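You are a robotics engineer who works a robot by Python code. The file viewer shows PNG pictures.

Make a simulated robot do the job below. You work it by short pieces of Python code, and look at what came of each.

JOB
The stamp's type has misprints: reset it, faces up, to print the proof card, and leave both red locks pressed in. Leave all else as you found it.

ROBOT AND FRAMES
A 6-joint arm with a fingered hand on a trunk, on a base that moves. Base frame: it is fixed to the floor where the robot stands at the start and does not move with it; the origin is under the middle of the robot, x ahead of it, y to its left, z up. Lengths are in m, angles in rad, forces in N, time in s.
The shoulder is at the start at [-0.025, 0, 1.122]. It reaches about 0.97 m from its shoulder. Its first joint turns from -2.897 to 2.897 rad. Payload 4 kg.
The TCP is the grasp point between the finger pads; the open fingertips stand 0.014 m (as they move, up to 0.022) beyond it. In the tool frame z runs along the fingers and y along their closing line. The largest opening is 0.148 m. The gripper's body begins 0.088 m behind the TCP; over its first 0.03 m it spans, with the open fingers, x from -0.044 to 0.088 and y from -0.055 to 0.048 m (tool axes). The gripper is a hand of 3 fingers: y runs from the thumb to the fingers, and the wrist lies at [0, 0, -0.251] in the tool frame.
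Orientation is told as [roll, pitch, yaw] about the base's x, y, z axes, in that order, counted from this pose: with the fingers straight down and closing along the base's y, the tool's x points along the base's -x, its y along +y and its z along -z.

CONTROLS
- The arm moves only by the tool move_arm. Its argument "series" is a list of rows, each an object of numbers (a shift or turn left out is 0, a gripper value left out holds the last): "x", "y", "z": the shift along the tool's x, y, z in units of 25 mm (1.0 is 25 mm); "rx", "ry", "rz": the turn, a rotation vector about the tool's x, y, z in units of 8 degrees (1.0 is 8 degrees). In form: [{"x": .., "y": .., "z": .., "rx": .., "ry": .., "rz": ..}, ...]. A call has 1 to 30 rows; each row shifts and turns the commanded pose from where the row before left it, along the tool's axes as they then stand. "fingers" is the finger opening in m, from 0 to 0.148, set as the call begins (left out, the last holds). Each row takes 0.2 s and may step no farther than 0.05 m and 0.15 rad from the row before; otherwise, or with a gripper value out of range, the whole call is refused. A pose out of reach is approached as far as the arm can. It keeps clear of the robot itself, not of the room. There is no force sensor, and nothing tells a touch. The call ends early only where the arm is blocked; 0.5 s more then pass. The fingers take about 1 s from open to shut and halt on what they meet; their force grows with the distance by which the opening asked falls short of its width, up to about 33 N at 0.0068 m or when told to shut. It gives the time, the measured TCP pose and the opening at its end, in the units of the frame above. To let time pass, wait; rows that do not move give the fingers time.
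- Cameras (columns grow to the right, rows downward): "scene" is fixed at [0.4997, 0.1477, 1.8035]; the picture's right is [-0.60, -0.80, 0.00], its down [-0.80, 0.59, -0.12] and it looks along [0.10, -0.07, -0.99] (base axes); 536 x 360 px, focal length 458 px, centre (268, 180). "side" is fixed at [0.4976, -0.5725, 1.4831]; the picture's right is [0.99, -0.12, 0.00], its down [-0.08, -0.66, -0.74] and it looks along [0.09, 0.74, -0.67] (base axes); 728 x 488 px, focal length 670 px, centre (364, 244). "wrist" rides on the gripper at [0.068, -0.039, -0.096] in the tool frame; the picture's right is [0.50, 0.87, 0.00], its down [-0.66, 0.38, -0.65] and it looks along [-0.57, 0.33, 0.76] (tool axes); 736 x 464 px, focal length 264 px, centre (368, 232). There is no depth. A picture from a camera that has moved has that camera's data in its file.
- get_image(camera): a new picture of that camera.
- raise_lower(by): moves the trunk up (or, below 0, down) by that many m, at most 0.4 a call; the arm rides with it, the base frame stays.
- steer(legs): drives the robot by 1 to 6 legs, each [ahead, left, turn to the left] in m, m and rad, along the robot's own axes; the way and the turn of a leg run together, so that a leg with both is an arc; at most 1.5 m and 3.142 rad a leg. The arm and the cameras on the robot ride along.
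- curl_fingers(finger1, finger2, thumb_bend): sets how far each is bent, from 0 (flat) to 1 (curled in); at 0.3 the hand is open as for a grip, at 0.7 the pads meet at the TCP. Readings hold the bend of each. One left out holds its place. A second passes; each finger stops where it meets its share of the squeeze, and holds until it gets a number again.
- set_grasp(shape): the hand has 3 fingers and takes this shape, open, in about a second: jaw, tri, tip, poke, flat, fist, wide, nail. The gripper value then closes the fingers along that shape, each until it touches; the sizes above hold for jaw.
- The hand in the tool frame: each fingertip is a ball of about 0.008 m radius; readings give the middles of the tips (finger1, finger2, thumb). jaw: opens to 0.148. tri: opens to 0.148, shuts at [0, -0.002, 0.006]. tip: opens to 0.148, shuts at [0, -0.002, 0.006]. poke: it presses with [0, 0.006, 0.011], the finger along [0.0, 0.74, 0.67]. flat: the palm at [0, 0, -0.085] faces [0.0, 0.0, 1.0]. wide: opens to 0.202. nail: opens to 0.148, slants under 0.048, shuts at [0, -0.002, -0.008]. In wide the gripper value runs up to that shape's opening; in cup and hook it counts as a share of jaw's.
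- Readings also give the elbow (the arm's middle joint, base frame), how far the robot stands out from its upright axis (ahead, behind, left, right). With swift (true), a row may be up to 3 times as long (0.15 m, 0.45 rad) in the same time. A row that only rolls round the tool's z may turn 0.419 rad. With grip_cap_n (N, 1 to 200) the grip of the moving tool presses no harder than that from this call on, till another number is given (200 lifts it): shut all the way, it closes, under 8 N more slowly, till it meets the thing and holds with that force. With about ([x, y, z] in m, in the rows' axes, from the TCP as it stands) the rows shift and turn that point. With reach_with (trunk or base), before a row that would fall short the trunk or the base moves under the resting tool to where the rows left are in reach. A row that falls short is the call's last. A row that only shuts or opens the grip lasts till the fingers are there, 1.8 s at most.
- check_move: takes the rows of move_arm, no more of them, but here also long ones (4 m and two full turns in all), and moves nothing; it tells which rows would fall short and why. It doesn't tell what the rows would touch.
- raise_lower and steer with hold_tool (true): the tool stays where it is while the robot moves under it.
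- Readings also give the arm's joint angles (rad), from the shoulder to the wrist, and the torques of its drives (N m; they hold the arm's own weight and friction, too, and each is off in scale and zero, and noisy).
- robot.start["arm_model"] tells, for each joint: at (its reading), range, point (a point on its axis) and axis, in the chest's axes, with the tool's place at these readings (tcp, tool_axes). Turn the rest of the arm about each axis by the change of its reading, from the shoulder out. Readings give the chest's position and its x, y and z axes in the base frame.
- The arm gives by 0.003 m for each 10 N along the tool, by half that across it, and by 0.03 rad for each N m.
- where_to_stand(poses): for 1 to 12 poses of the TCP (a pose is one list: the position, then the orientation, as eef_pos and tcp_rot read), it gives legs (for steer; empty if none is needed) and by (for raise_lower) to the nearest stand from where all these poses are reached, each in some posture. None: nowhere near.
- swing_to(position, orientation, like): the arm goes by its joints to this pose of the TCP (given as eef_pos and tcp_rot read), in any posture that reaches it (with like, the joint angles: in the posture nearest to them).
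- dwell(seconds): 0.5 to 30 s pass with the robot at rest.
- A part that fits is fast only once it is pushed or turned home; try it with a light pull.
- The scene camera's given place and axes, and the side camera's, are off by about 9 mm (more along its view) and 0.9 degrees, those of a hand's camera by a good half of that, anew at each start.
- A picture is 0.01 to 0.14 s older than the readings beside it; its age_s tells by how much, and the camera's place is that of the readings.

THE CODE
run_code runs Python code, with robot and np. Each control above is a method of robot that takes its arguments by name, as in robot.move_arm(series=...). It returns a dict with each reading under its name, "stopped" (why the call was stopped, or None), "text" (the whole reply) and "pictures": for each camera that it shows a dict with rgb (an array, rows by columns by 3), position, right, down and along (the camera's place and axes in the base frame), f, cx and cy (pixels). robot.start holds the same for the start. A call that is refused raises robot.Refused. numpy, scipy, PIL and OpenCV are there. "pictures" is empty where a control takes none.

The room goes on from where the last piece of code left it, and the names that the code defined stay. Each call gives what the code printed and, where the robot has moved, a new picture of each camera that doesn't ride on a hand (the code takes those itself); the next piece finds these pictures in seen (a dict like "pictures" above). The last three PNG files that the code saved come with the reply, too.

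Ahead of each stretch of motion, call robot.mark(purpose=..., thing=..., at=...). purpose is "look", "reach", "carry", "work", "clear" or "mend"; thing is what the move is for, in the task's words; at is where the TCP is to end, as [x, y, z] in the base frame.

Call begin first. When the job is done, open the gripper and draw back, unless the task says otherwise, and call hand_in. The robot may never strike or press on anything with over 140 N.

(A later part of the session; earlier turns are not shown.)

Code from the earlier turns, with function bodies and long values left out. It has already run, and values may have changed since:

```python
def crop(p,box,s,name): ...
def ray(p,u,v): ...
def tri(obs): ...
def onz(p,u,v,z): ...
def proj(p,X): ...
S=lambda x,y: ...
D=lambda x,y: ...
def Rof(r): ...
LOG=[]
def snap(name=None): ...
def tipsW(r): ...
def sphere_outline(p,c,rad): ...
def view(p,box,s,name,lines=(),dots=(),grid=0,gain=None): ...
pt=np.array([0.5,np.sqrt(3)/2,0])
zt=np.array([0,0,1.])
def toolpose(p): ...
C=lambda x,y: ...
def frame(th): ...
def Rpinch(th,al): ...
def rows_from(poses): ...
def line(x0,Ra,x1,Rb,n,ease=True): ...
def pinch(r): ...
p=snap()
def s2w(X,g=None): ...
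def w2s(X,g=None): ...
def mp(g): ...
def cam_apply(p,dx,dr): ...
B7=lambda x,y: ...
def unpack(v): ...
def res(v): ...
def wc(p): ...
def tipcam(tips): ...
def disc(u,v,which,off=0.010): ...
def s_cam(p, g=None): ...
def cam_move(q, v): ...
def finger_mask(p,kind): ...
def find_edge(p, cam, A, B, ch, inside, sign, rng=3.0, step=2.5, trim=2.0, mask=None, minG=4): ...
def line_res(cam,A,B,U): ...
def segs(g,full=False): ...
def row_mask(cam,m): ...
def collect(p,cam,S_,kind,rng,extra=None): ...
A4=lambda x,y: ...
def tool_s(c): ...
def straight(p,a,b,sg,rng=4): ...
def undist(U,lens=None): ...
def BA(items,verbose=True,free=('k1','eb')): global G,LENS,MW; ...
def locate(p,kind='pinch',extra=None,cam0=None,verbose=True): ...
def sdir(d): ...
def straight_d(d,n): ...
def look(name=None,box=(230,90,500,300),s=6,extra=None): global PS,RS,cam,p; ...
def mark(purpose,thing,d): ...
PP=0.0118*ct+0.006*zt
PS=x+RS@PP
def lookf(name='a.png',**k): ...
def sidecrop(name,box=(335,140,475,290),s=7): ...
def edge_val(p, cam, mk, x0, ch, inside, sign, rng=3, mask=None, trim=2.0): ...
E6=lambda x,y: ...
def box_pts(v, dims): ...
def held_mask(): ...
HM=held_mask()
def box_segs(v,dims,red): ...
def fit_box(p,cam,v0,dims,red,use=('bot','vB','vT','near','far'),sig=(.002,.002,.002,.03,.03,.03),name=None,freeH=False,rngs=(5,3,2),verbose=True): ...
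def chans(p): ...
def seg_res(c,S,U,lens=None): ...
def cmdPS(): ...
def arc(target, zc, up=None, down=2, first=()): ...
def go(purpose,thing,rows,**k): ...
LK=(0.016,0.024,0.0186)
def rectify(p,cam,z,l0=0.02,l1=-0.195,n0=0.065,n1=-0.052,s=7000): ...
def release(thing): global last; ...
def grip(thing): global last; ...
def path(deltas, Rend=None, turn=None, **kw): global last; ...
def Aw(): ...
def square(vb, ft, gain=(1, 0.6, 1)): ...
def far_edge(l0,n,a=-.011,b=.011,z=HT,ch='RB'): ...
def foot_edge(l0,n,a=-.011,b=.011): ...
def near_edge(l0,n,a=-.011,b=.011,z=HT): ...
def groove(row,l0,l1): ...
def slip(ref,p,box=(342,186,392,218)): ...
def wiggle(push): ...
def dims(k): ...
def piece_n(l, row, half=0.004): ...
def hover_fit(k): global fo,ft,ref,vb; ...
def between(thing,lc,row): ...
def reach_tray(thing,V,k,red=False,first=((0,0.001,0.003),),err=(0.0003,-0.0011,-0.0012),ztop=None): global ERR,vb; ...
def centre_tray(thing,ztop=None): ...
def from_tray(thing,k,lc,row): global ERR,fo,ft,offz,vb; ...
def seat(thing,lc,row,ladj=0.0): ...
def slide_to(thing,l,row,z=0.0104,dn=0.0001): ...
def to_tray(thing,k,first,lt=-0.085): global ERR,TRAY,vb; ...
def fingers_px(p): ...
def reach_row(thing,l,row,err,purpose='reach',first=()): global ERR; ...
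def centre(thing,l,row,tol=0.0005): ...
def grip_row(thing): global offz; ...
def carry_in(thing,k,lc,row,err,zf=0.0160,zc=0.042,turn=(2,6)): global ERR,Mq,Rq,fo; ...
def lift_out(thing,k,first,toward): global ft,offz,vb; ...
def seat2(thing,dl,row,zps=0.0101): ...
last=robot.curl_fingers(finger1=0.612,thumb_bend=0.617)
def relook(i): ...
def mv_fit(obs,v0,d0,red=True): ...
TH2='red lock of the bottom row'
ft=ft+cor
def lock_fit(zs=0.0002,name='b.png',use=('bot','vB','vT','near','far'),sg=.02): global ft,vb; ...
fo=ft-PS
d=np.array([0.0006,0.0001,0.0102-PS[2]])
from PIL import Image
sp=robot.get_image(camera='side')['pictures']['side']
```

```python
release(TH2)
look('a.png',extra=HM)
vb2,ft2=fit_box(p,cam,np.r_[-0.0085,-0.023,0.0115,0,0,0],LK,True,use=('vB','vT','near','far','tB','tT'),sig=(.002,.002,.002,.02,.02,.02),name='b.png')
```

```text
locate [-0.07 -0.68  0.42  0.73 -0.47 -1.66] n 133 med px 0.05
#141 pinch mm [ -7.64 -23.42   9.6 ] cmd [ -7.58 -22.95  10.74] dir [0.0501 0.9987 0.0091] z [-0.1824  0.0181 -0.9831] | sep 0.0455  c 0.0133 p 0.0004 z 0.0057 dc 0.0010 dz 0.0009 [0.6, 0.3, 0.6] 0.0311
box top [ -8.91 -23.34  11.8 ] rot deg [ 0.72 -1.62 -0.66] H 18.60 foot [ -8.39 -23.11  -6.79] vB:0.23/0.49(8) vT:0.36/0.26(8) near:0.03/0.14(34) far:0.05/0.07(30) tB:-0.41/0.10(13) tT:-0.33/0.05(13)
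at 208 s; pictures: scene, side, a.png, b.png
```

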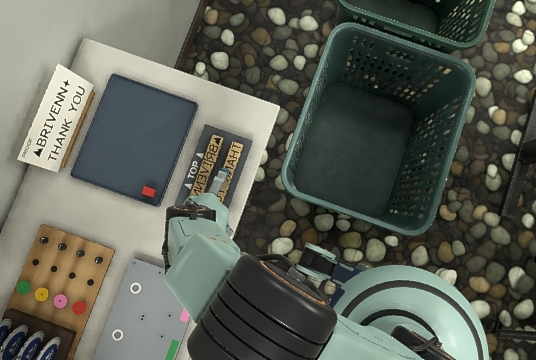

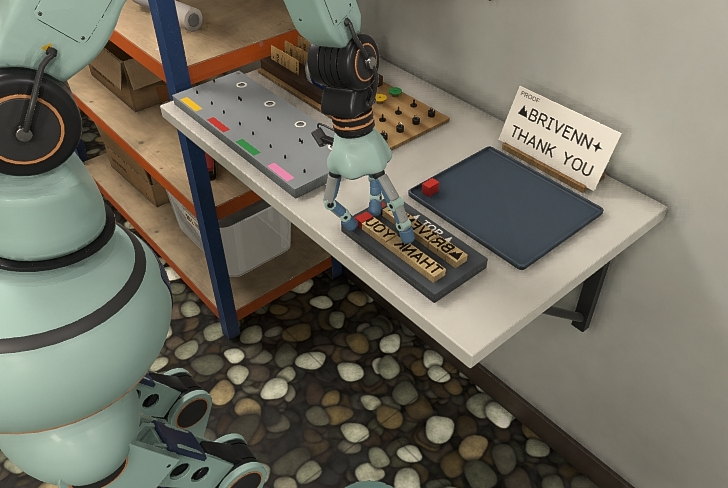

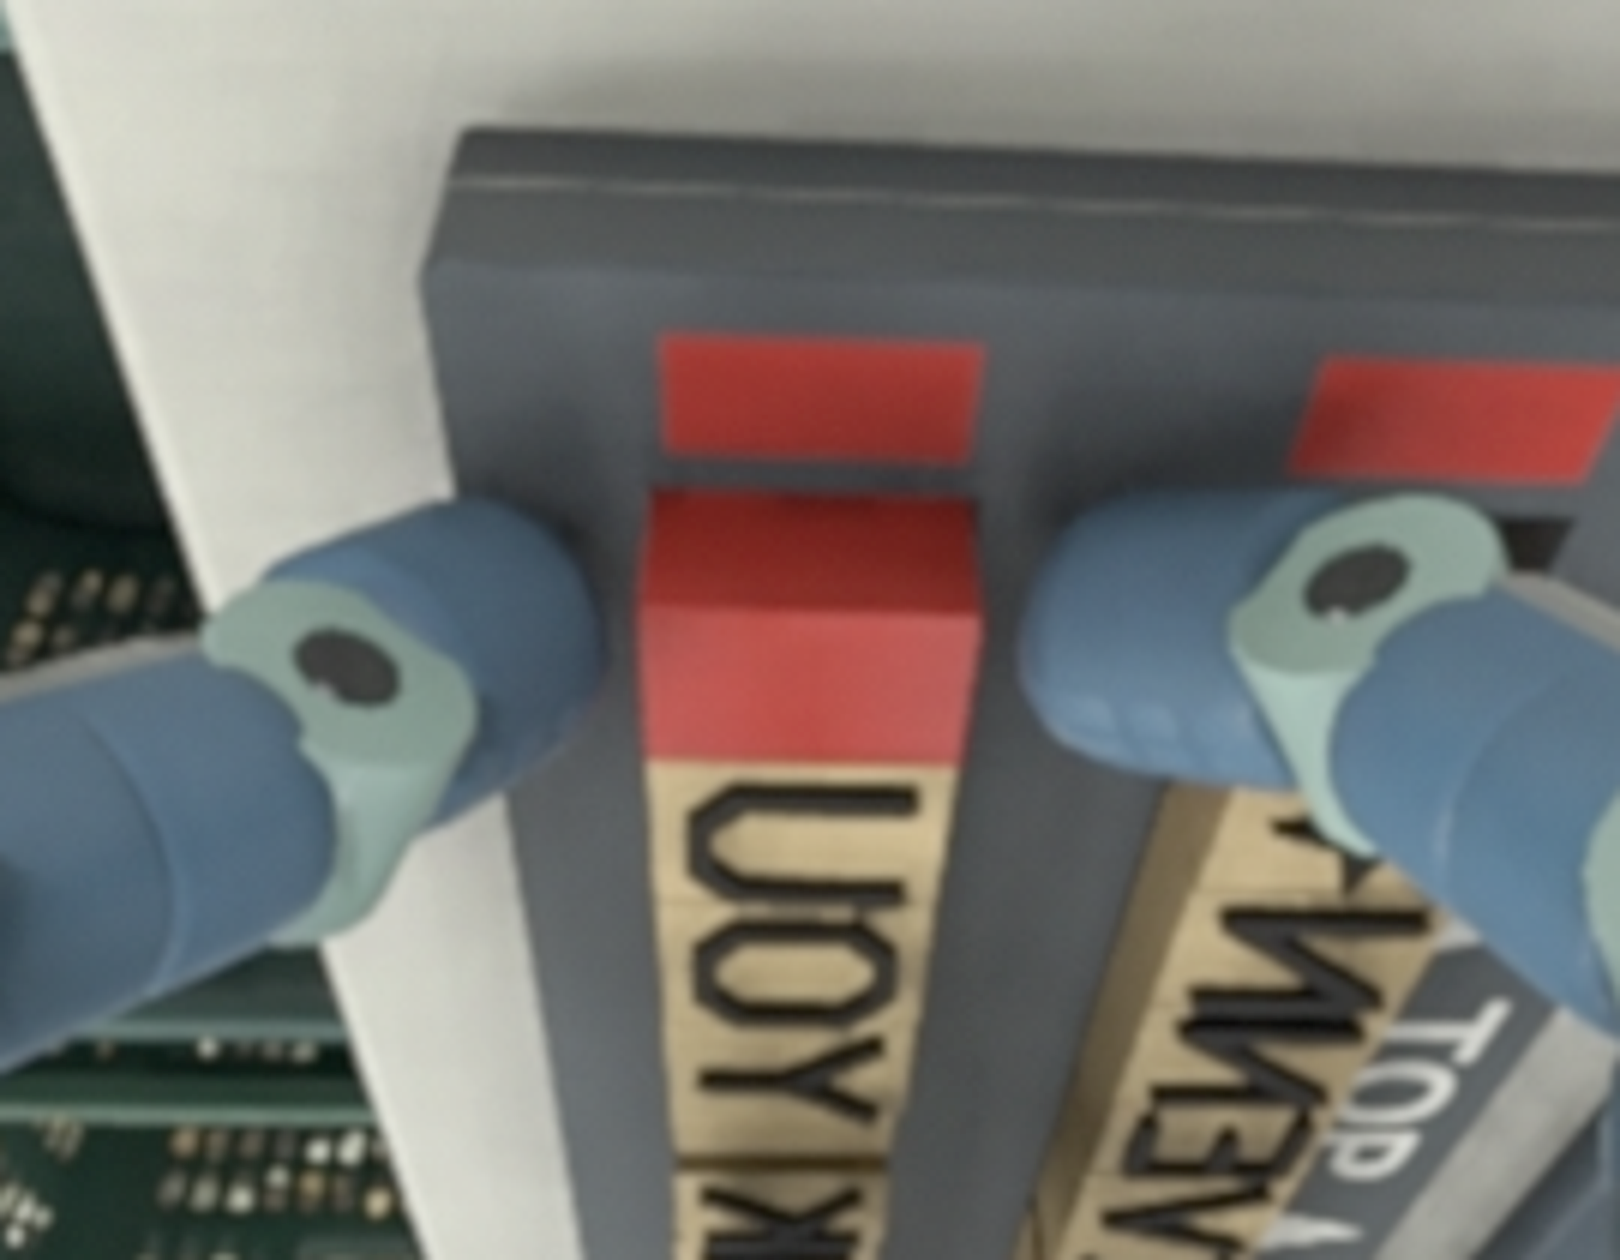

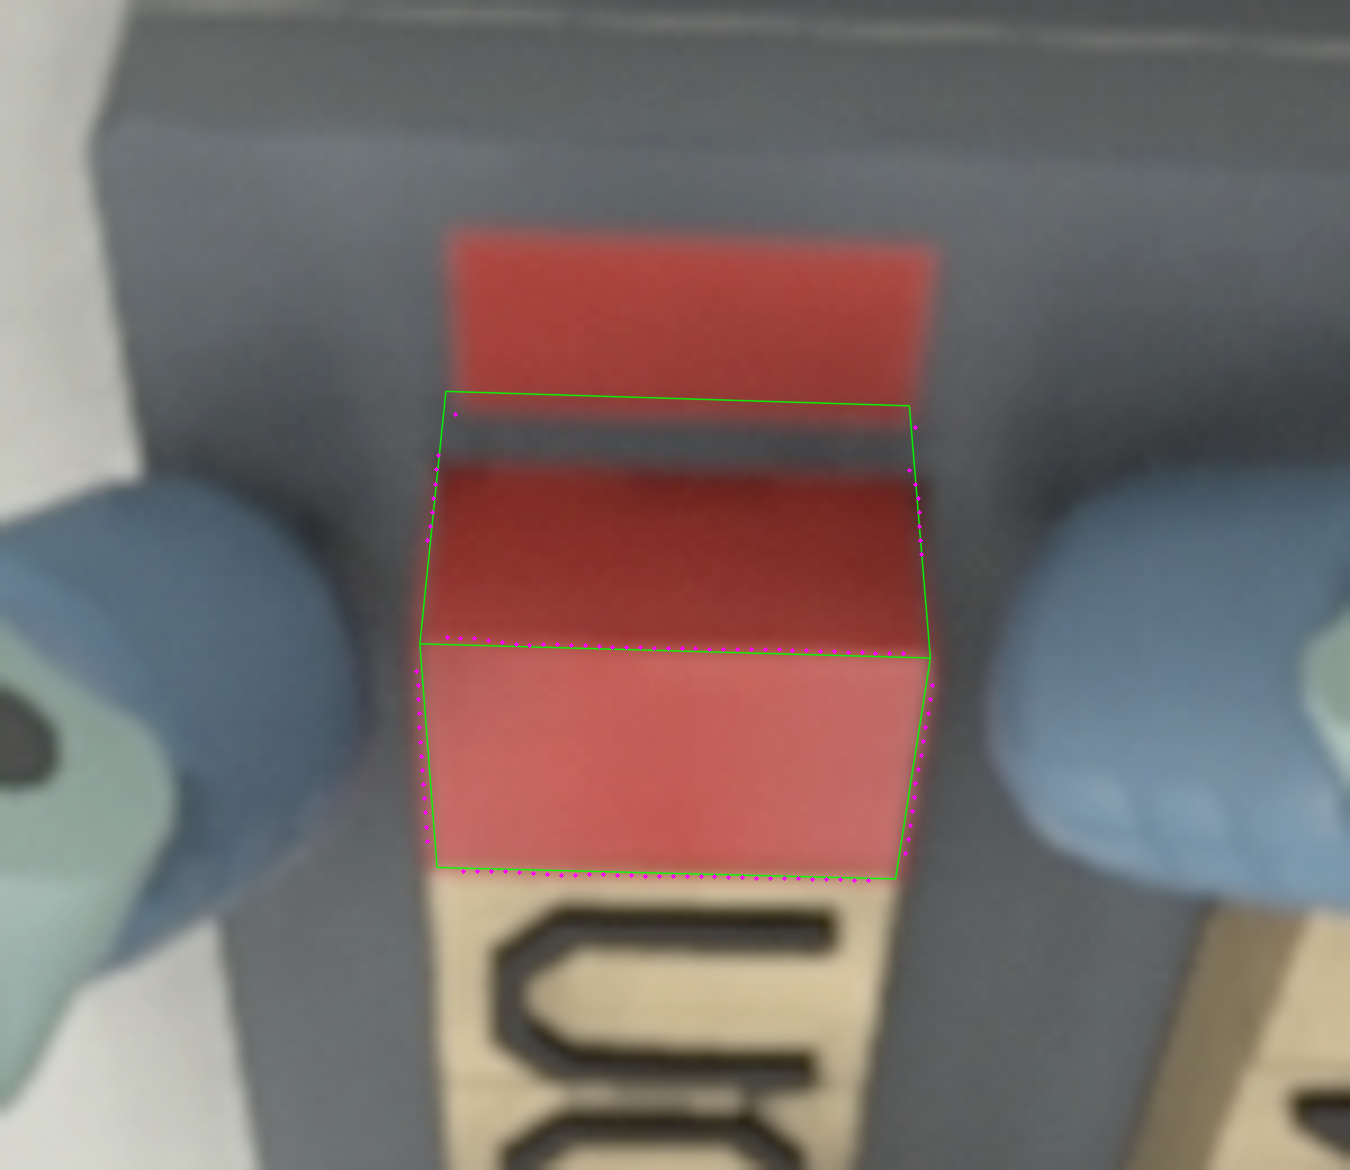

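```python
TH1='red lock of the top row'
V=np.r_[-0.0105,0.1225,0.0075,0,0,0.02]
reach_tray(TH1,V,None,red=True,first=((0,0.0003,0.004),),err=(0.0002,-0.0003,-0.0006),ztop=0.0081)
view(p,(230,90,500,300),5,'a.png',gain=0.8)
```

```text
locate [-0.62  0.18 -1.35 -1.76  0.48  0.46] n 126 med px 0.06
#142 pinch mm [-10.54 122.66   5.07] cmd [ -9.7 123.2   7.1] dir [-0.0214  0.9998 -0.0022] z [-0.1775 -0.006  -0.9841] | sep 0.0455  c 0.0133 p 0.0004 z 0.0057 dc 0.0010 dz 0.0009 [0.6, 0.3, 0.6] 0.031
act-cmd [-0.8383 -0.5419 -2.0302]
box top [-10.8  122.36   7.04] rot deg [-0.04  0.02 -0.82] H 18.60 foot [-10.8  122.35 -11.56] bot:-0.02/0.07(31) vB:0.15/0.09(9) vT:0.07/0.15(9) near:0.01/0.17(34) far:0.03/0.08(31) tB:-0.22/0.08(14) tT:-0.11/0.05(14)
off [-0.2571 -0.2952  1.9658]
at 211 s; pictures: scene, side, b.png, a.png
```

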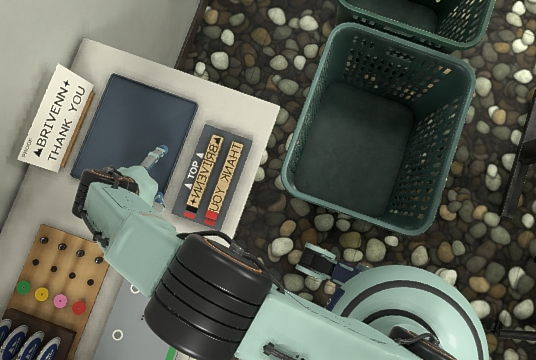

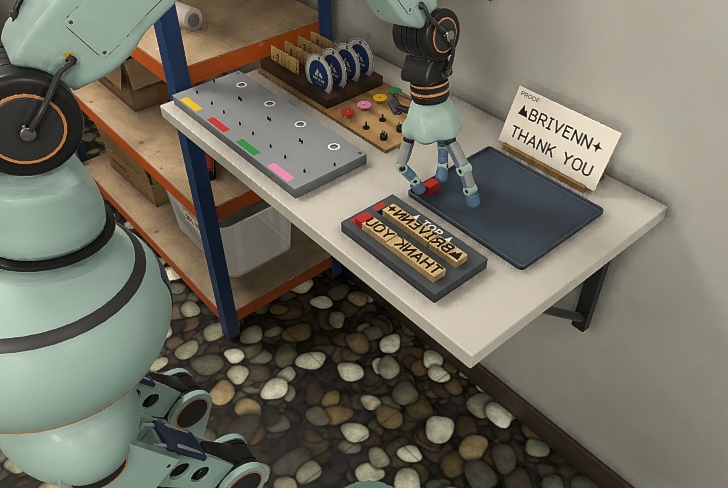

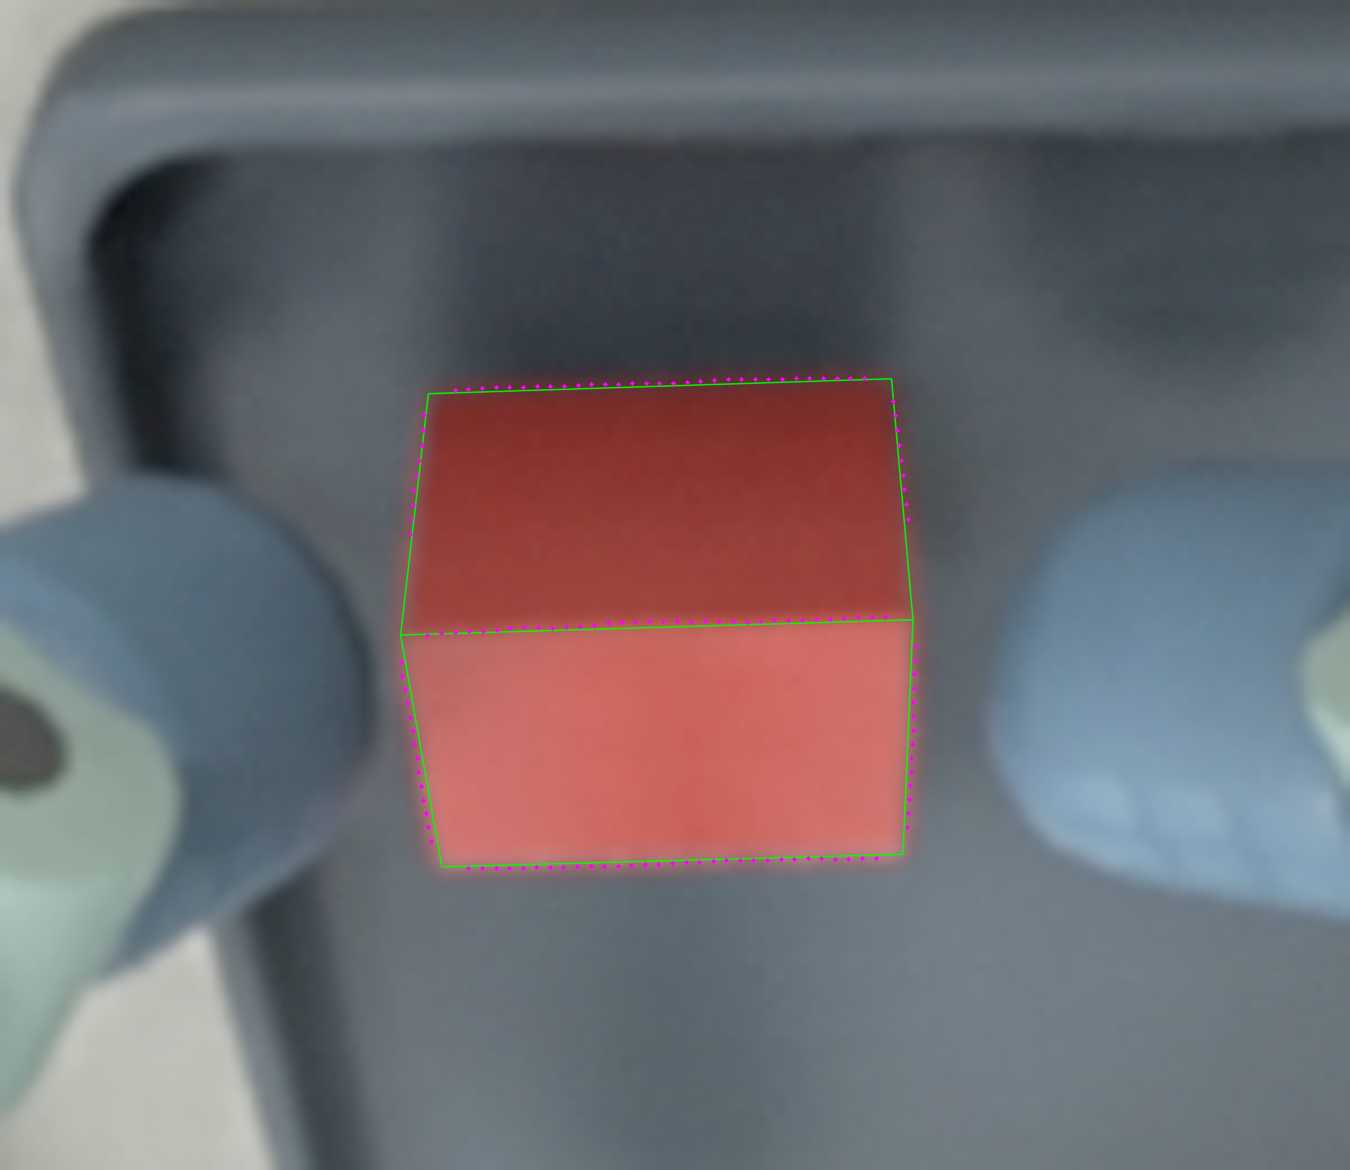

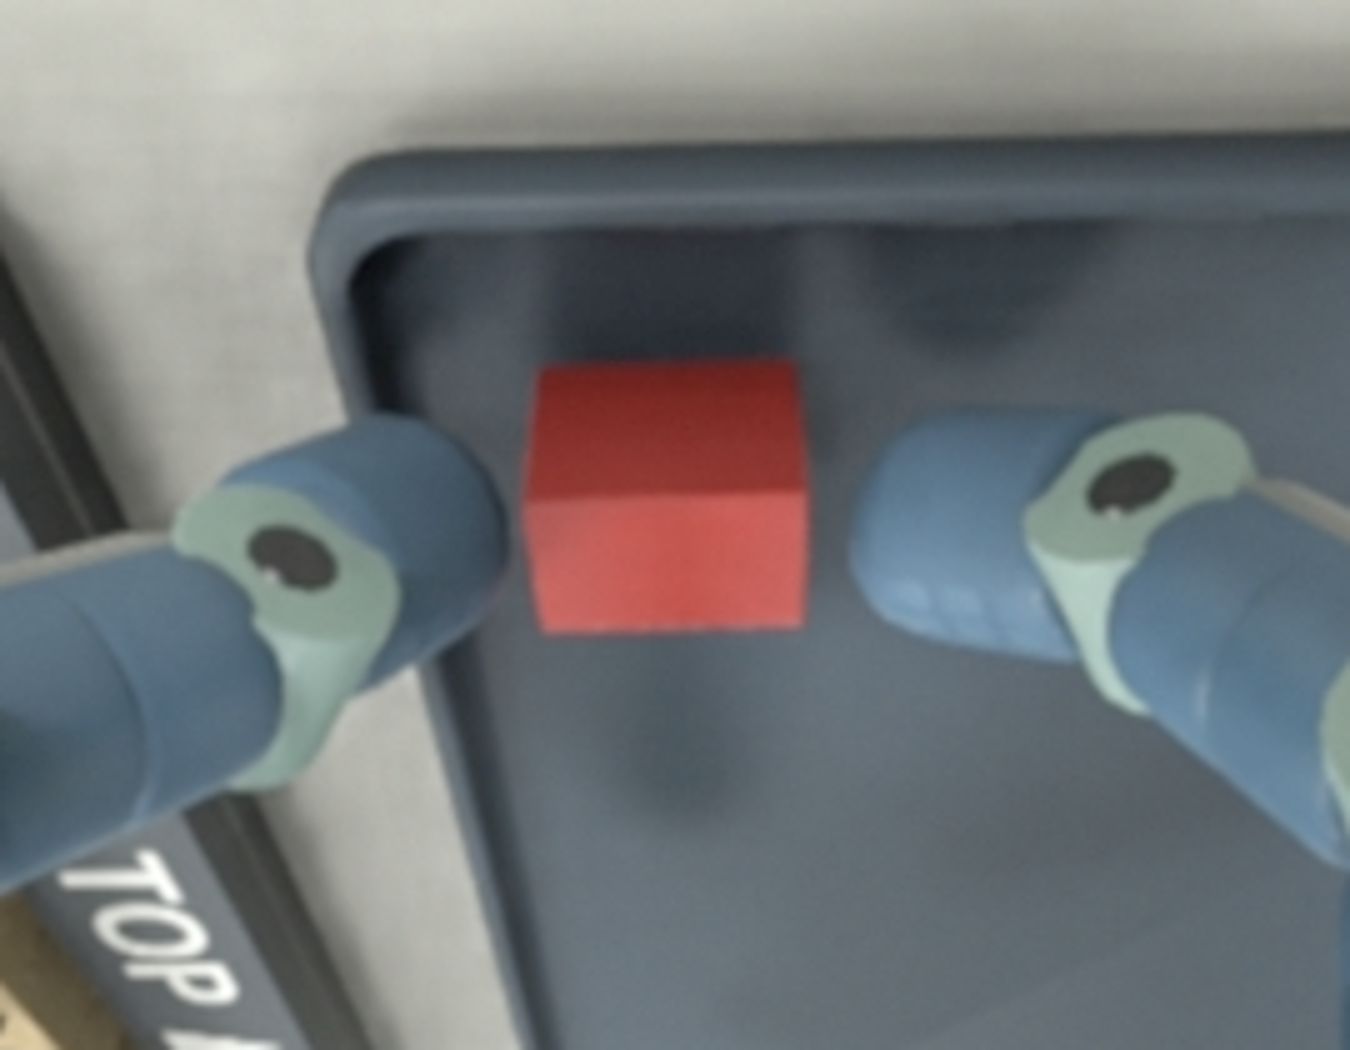

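```python
print(LOG[-1].keys())
for i in range(130,143):
    L=LOG[i]
    if 'cam' in L:
        x,R_=tool_s(L['cam']);print(i,np.round((x+R_@PP)*1000,2),np.round(w2s(L['cmd'][0]+L['cmd'][1]@PP)*1000,2),(R_@pt).round(4),(R_@zt).round(4))
print(fo*1000)
```

```text
dict_keys(['pic', 'r', 'cam', 'cmd'])
130 [-14.66 -24.    20.14] [-14.71 -23.95  21.3 ] [ 0.0494  0.9983 -0.0293] [-0.1704 -0.0205 -0.9852]
131 [-23.7  -23.38  11.25] [-24.41 -23.75  12.2 ] [ 0.0499  0.9983 -0.0298] [-0.1702 -0.0209 -0.9852]
132 [-25.17 -23.89  11.23] [-26.31 -24.05  11.5 ] [ 0.0496  0.9983 -0.029 ] [-0.1705 -0.0202 -0.9852]
133 [-25.86 -23.75  10.84] [-26.31 -24.05  11.5 ] [ 0.0497  0.9983 -0.029 ] [-0.1702 -0.0201 -0.9852]
134 [-40.91 122.6    7.33] [-41.  122.3   7.6] [-0.022   0.9998  0.0028] [-0.1776 -0.0012 -0.9841]
135 [-41.68 120.9    6.07] [-41.  121.    6.7] [-0.0214  0.9998  0.0026] [-0.178  -0.0012 -0.984 ]
136 [-41.45 121.     6.37] [-41.  121.    6.7] [-0.0212  0.9998  0.0023] [-0.1782 -0.0015 -0.984 ]
137 [ -3.45 -22.56  23.45] [ -4.49 -22.77  24.57] [0.0233 0.9997 0.0059] [-0.1745  0.0098 -0.9846]
138 [ -7.45 -22.71  21.81] [ -8.18 -23.05  22.35] [0.05   0.9987 0.0082] [-0.1822  0.0172 -0.9831]
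139 [ -7.46 -23.43  10.16] [ -7.58 -22.95  10.74] [0.05   0.9987 0.0088] [-0.1823  0.0178 -0.9831]
140 [ -7.45 -23.43  10.16] [ -7.58 -22.95  10.74] [0.05   0.9987 0.0087] [-0.1823  0.0177 -0.9831]
141 [ -7.64 -23.42   9.6 ] [ -7.58 -22.95  10.74] [0.0501 0.9987 0.0091] [-0.1824  0.0181 -0.9831]
142 [-10.54 122.66   5.07] [ -9.7 123.2   7.1] [-0.0214  0.9998 -0.0022] [-0.1775 -0.006  -0.9841]
[ -1.6543  -0.2895 -17.2867]
at 211 s; pictures: none, as the robot has not moved
```

```python
go('reach',TH1,[np.array([0.0005,-0.0006,0.0010])])
look(extra=HM)
vb,ft=fit_box(p,cam,np.r_[-0.0108,0.1224,0.0072,0,0,-0.014],LK,True,use=('bot','vB','vT','near','far','tB','tT'),sig=(.003,.003,.003,.003,.003,.05),name='b.png');print('off',(vb[:3]-PS)*1000)
```

```text
locate [-0.39 -1.59 -0.19 -0.61  0.07 -0.68] n 125 med px 0.04
#143 pinch mm [ -9.06 122.9    7.28] cmd [ -9.2 122.6   8.1] dir [-0.0187  0.9998 -0.    ] z [-0.1759 -0.0033 -0.9844] | sep 0.0455  c 0.0133 p 0.0004 z 0.0057 dc 0.0010 dz 0.0009 [0.6, 0.3, 0.6] 0.031
box top [-10.33 122.74   7.49] rot deg [ 0.01  0.02 -0.82] H 18.60 foot [-10.33 122.74 -11.11] bot:-0.00/0.08(30) vB:0.18/0.16(9) vT:0.09/0.16(9) near:-0.00/0.09(34) far:0.02/0.09(30) tB:-0.22/0.06(14) tT:-0.12/0.07(14)
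off [-1.2675 -0.1609  0.204 ]
at 211 s; pictures: scene, side, b.png
```

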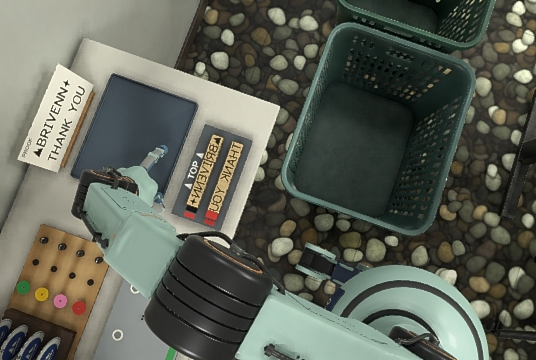

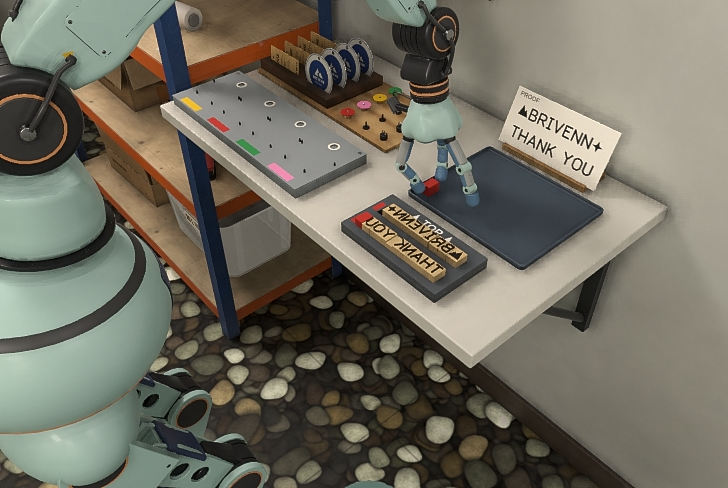

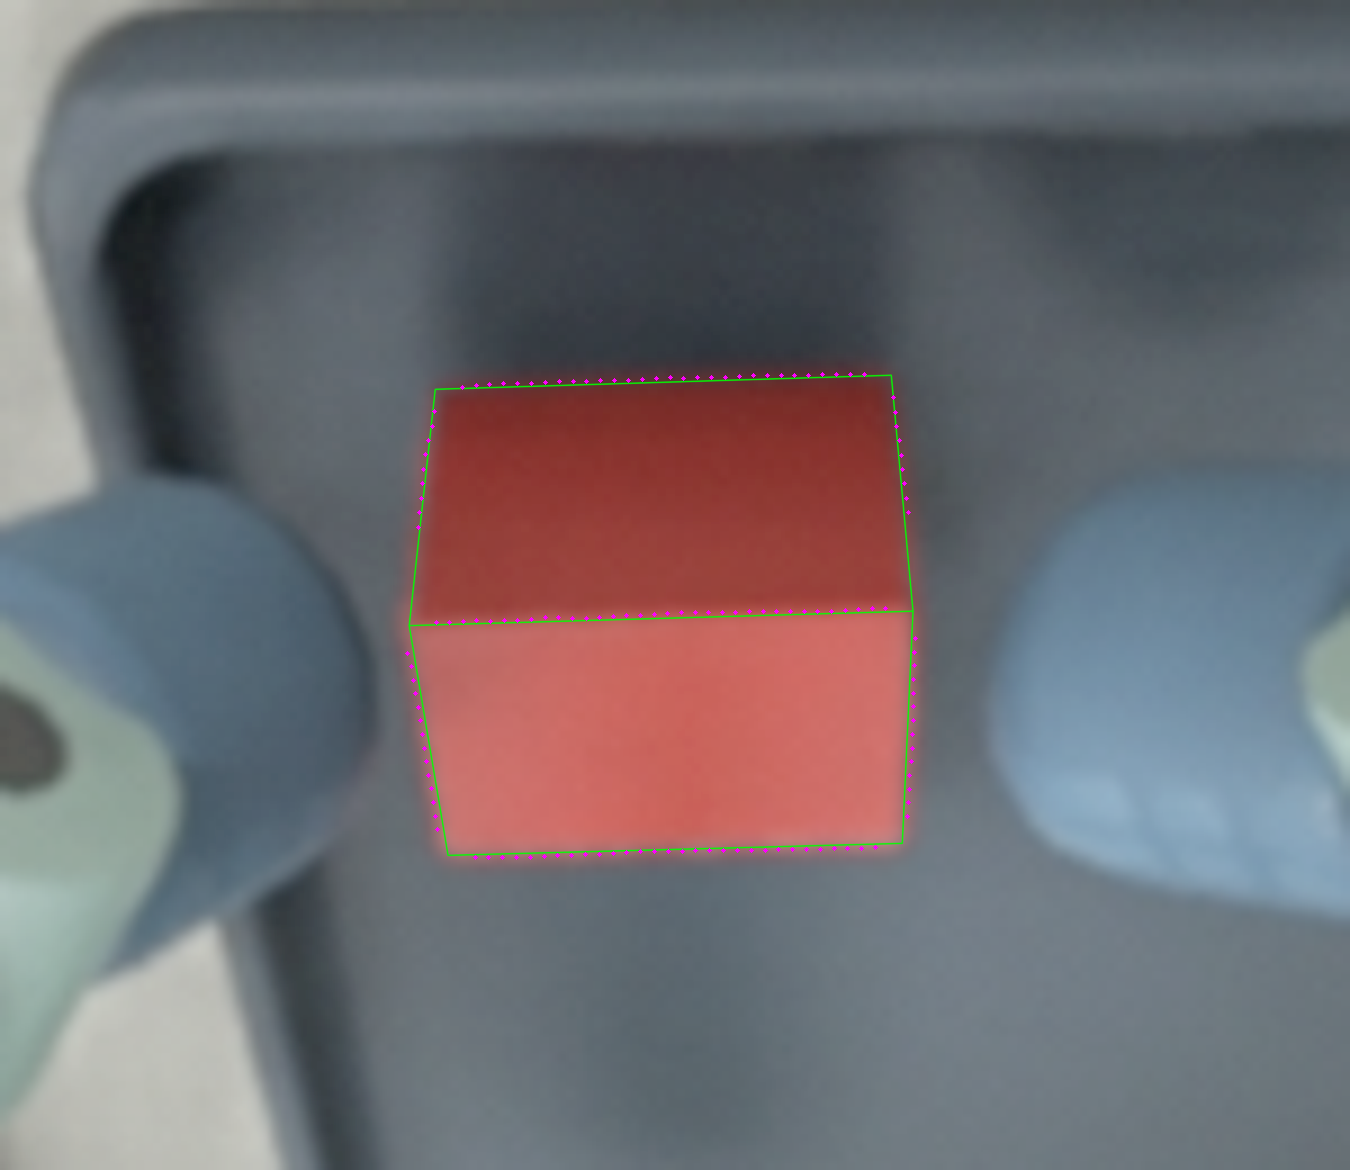

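```python
go('reach',TH1,[np.array([0.0,0.0,-0.0005])])
look(extra=HM)
vb,ft=fit_box(p,cam,np.r_[-0.0105,0.1226,0.0073,0,0,-0.014],LK,True,use=('bot','vB','vT','near','far','tB','tT'),sig=(.003,.003,.003,.003,.003,.05),name='b.png');off=(vb[:3]-PS)*1000;print('off',off)
if 0.6<off[2]<2.0 and abs(off[1])<1.0:
    grip(TH1);look('a.png',extra=HM)
    vb,ft=fit_box(p,cam,np.r_[vb[:2],vb[2]+0.0005,0,0,-0.014],LK,True,sig=(.002,.002,.00015,.05,.05,.05),name='b.png');print('off',(vb[:3]-PS)*1000)
```

```text
locate [-0.68 -1.49 -0.55 -1.96  1.04  1.59] n 127 med px 0.07
#144 pinch mm [ -9.91 122.7    6.7 ] cmd [ -9.2 122.6   7.6] dir [-0.0211  0.9998 -0.0014] z [-0.1767 -0.0051 -0.9843] | sep 0.0455  c 0.0133 p 0.0004 z 0.0057 dc 0.0010 dz 0.0009 [0.6, 0.3, 0.6] 0.031
box top [-10.74 122.48   7.11] rot deg [ 0.01  0.06 -0.75] H 18.60 foot [-10.76 122.49 -11.49] bot:0.01/0.05(30) vB:0.17/0.14(9) vT:0.10/0.13(9) near:-0.00/0.07(34) far:0.04/0.07(30) tB:-0.22/0.06(14) tT:-0.16/0.04(14)
off [-0.8285 -0.2208  0.4148]
at 212 s; pictures: scene, side, b.png
```

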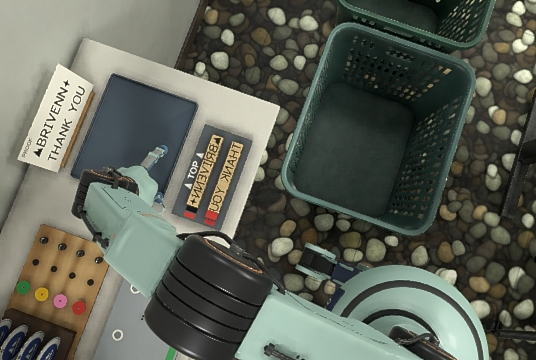

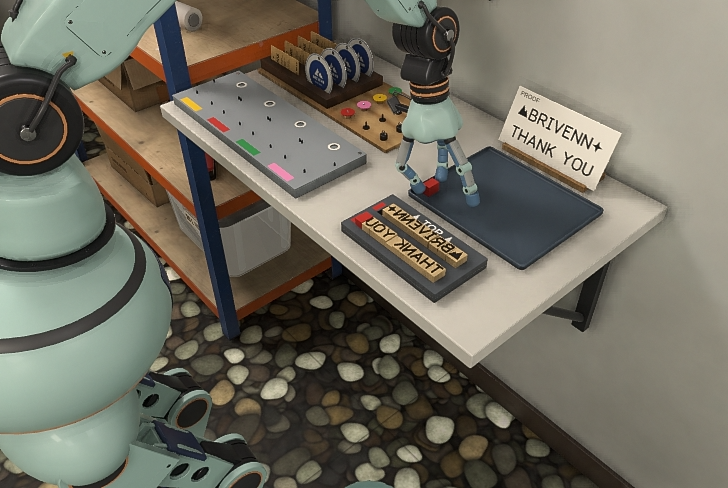

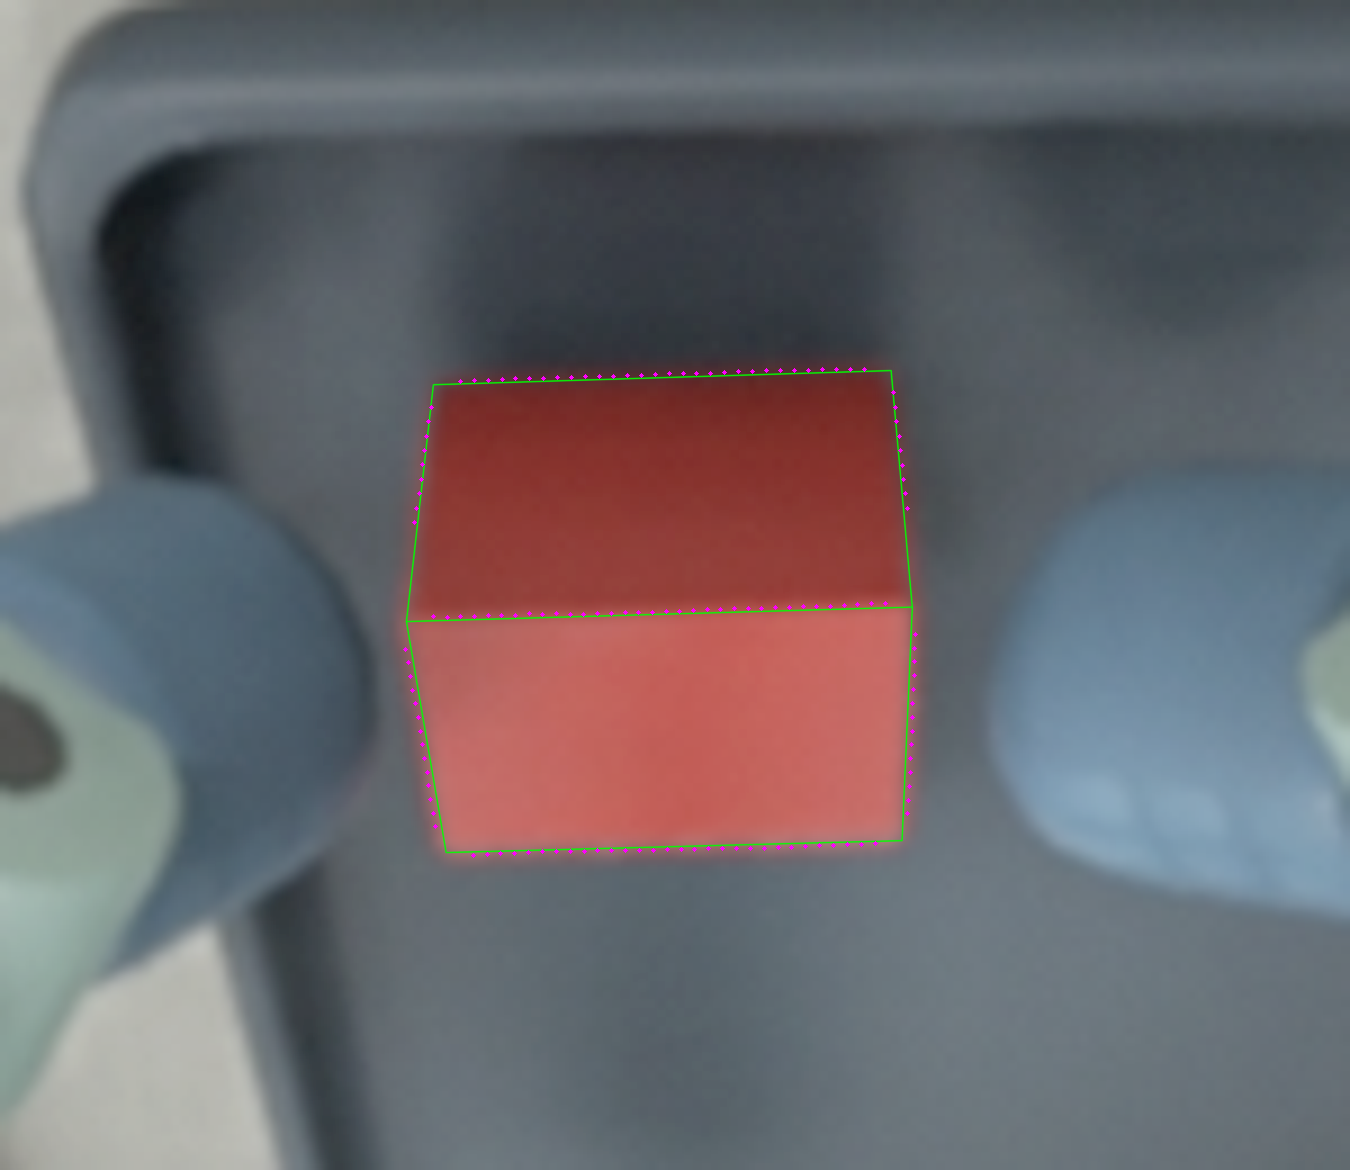

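```python
L=LOG[135];x,R_=tool_s(L['cam']);P_=x+R_@PP
v_,f_=fit_box(L['pic'],L['cam'],np.r_[P_[0]-0.0008,P_[1],0.0072,0,0,0.0],LK,True,use=('bot','vB','vT','near','far','tB','tT'),sig=(.003,.003,.003,.003,.003,.05),name='b.png');print('off',(v_[:3]-P_)*1000)
L=LOG[136];x,R_=tool_s(L['cam']);P_=x+R_@PP
v_,f_=fit_box(L['pic'],L['cam'],np.r_[P_[0]-0.0008,P_[1],0.0078,0,0,0.0],LK,True,sig=(.002,.002,.00015,.05,.05,.05),name='c.png');print('off',(v_[:3]-P_)*1000)
```

```text
box top [-42.28 121.2    6.9 ] rot deg [ 0.01  0.29 -0.65] H 18.60 foot [-42.37 121.2  -11.7 ] bot:0.06/0.13(31) vB:0.18/0.10(9) vT:0.11/0.03(9) near:-0.05/0.09(34) far:0.00/0.08(30) tB:-0.40/0.05(14) tT:-0.22/0.03(14)
off [-0.5967  0.3047  0.8315]
box top [-43.22 120.85   7.36] rot deg [-0.36 -0.44  2.41] H 18.60 foot [-43.07 120.73 -11.24] bot:-0.01/0.11(30) vB:0.28/0.13(9) vT:0.36/0.14(9) near:0.04/0.11(34) far:0.04/0.05(30)
off [-1.7636 -0.1521  0.9916]
at 212 s; pictures: b.png, c.png
```

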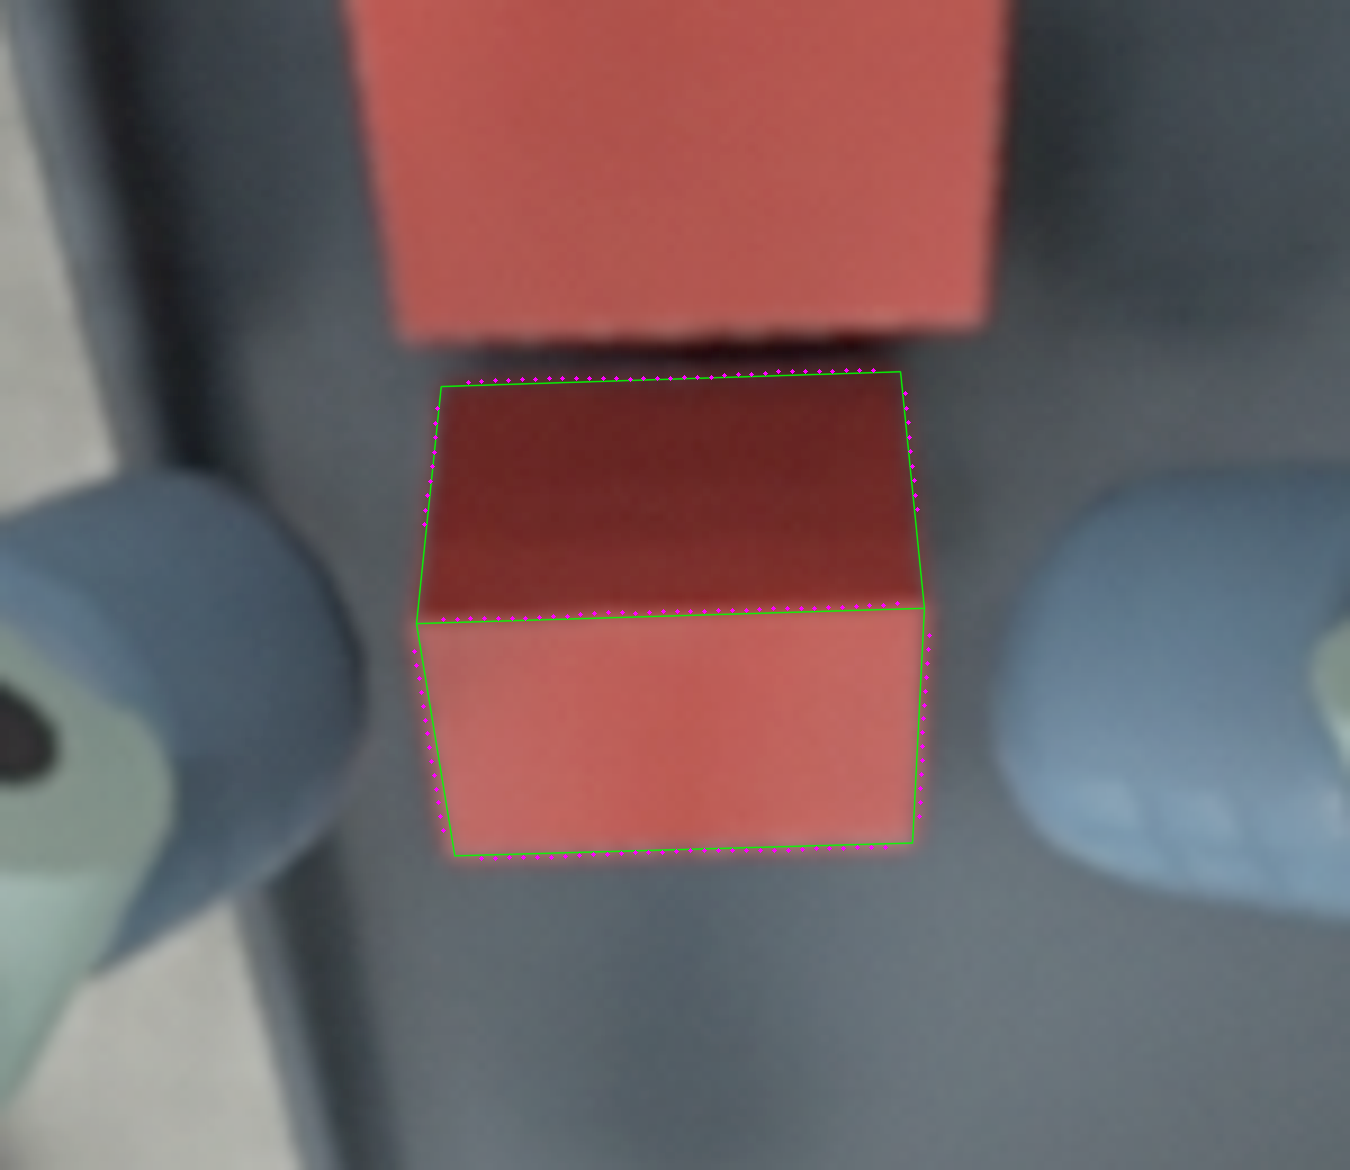

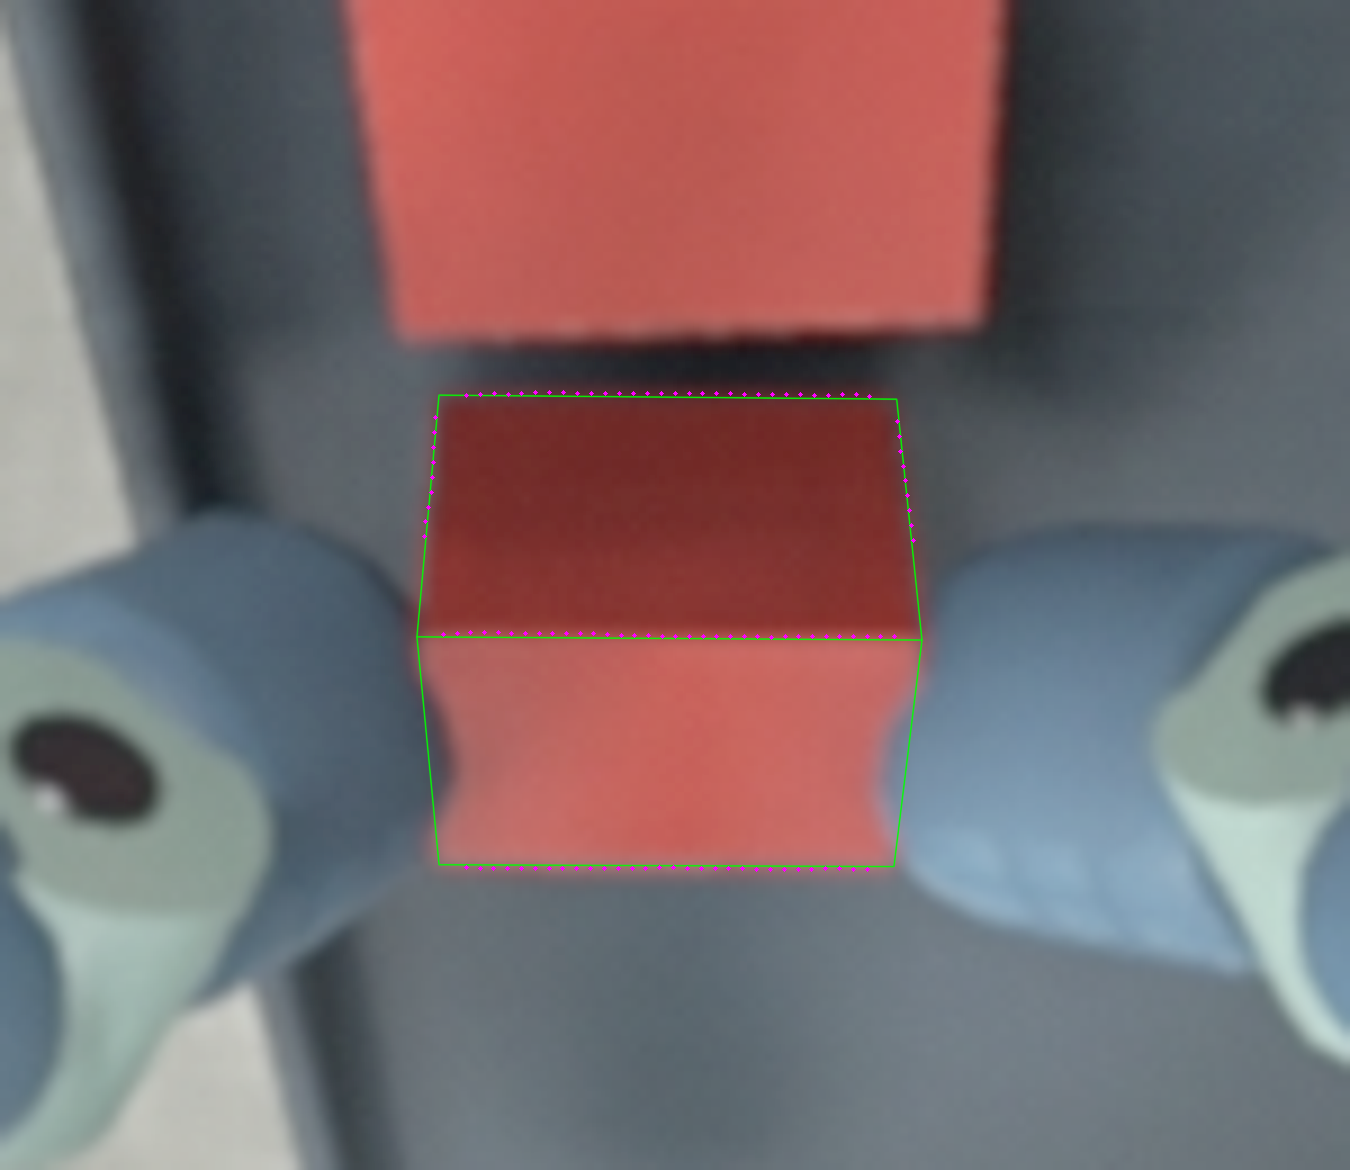

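```python
grip(TH1);look('a.png',extra=HM)
vb,ft=fit_box(p,cam,np.r_[-0.0112,0.1225,0.0078,0,0,0.0],LK,True,sig=(.002,.002,.00015,.05,.05,.05),name='b.png');print('off',(vb[:3]-PS)*1000)
```

```text
locate [-0.39 -1.53 -0.16 -0.48 -0.17 -0.14] n 121 med px 0.05
#145 pinch mm [ -9.43 122.98   7.37] cmd [ -9.2 122.6   7.6] dir [-0.0194  0.9998 -0.0001] z [-0.1754 -0.0035 -0.9845] | sep 0.0369  c 0.0105 p 0.0005 z 0.0067 dc 0.0004 dz -0.0012 [0.63, 0.3, 0.64] 0.0215
box top [-11.56 123.52   7.74] rot deg [ 0.99 -0.07  0.39] H 18.60 foot [-11.54 123.84 -10.86] bot:-0.06/0.10(30) vB:0.17/0.04(9) vT:0.17/0.06(9) near:0.02/0.15(34) far:-0.07/0.07(30)
off [-2.1301  0.5459  0.3632]
at 213 s; pictures: scene, side, a.png, b.png
```

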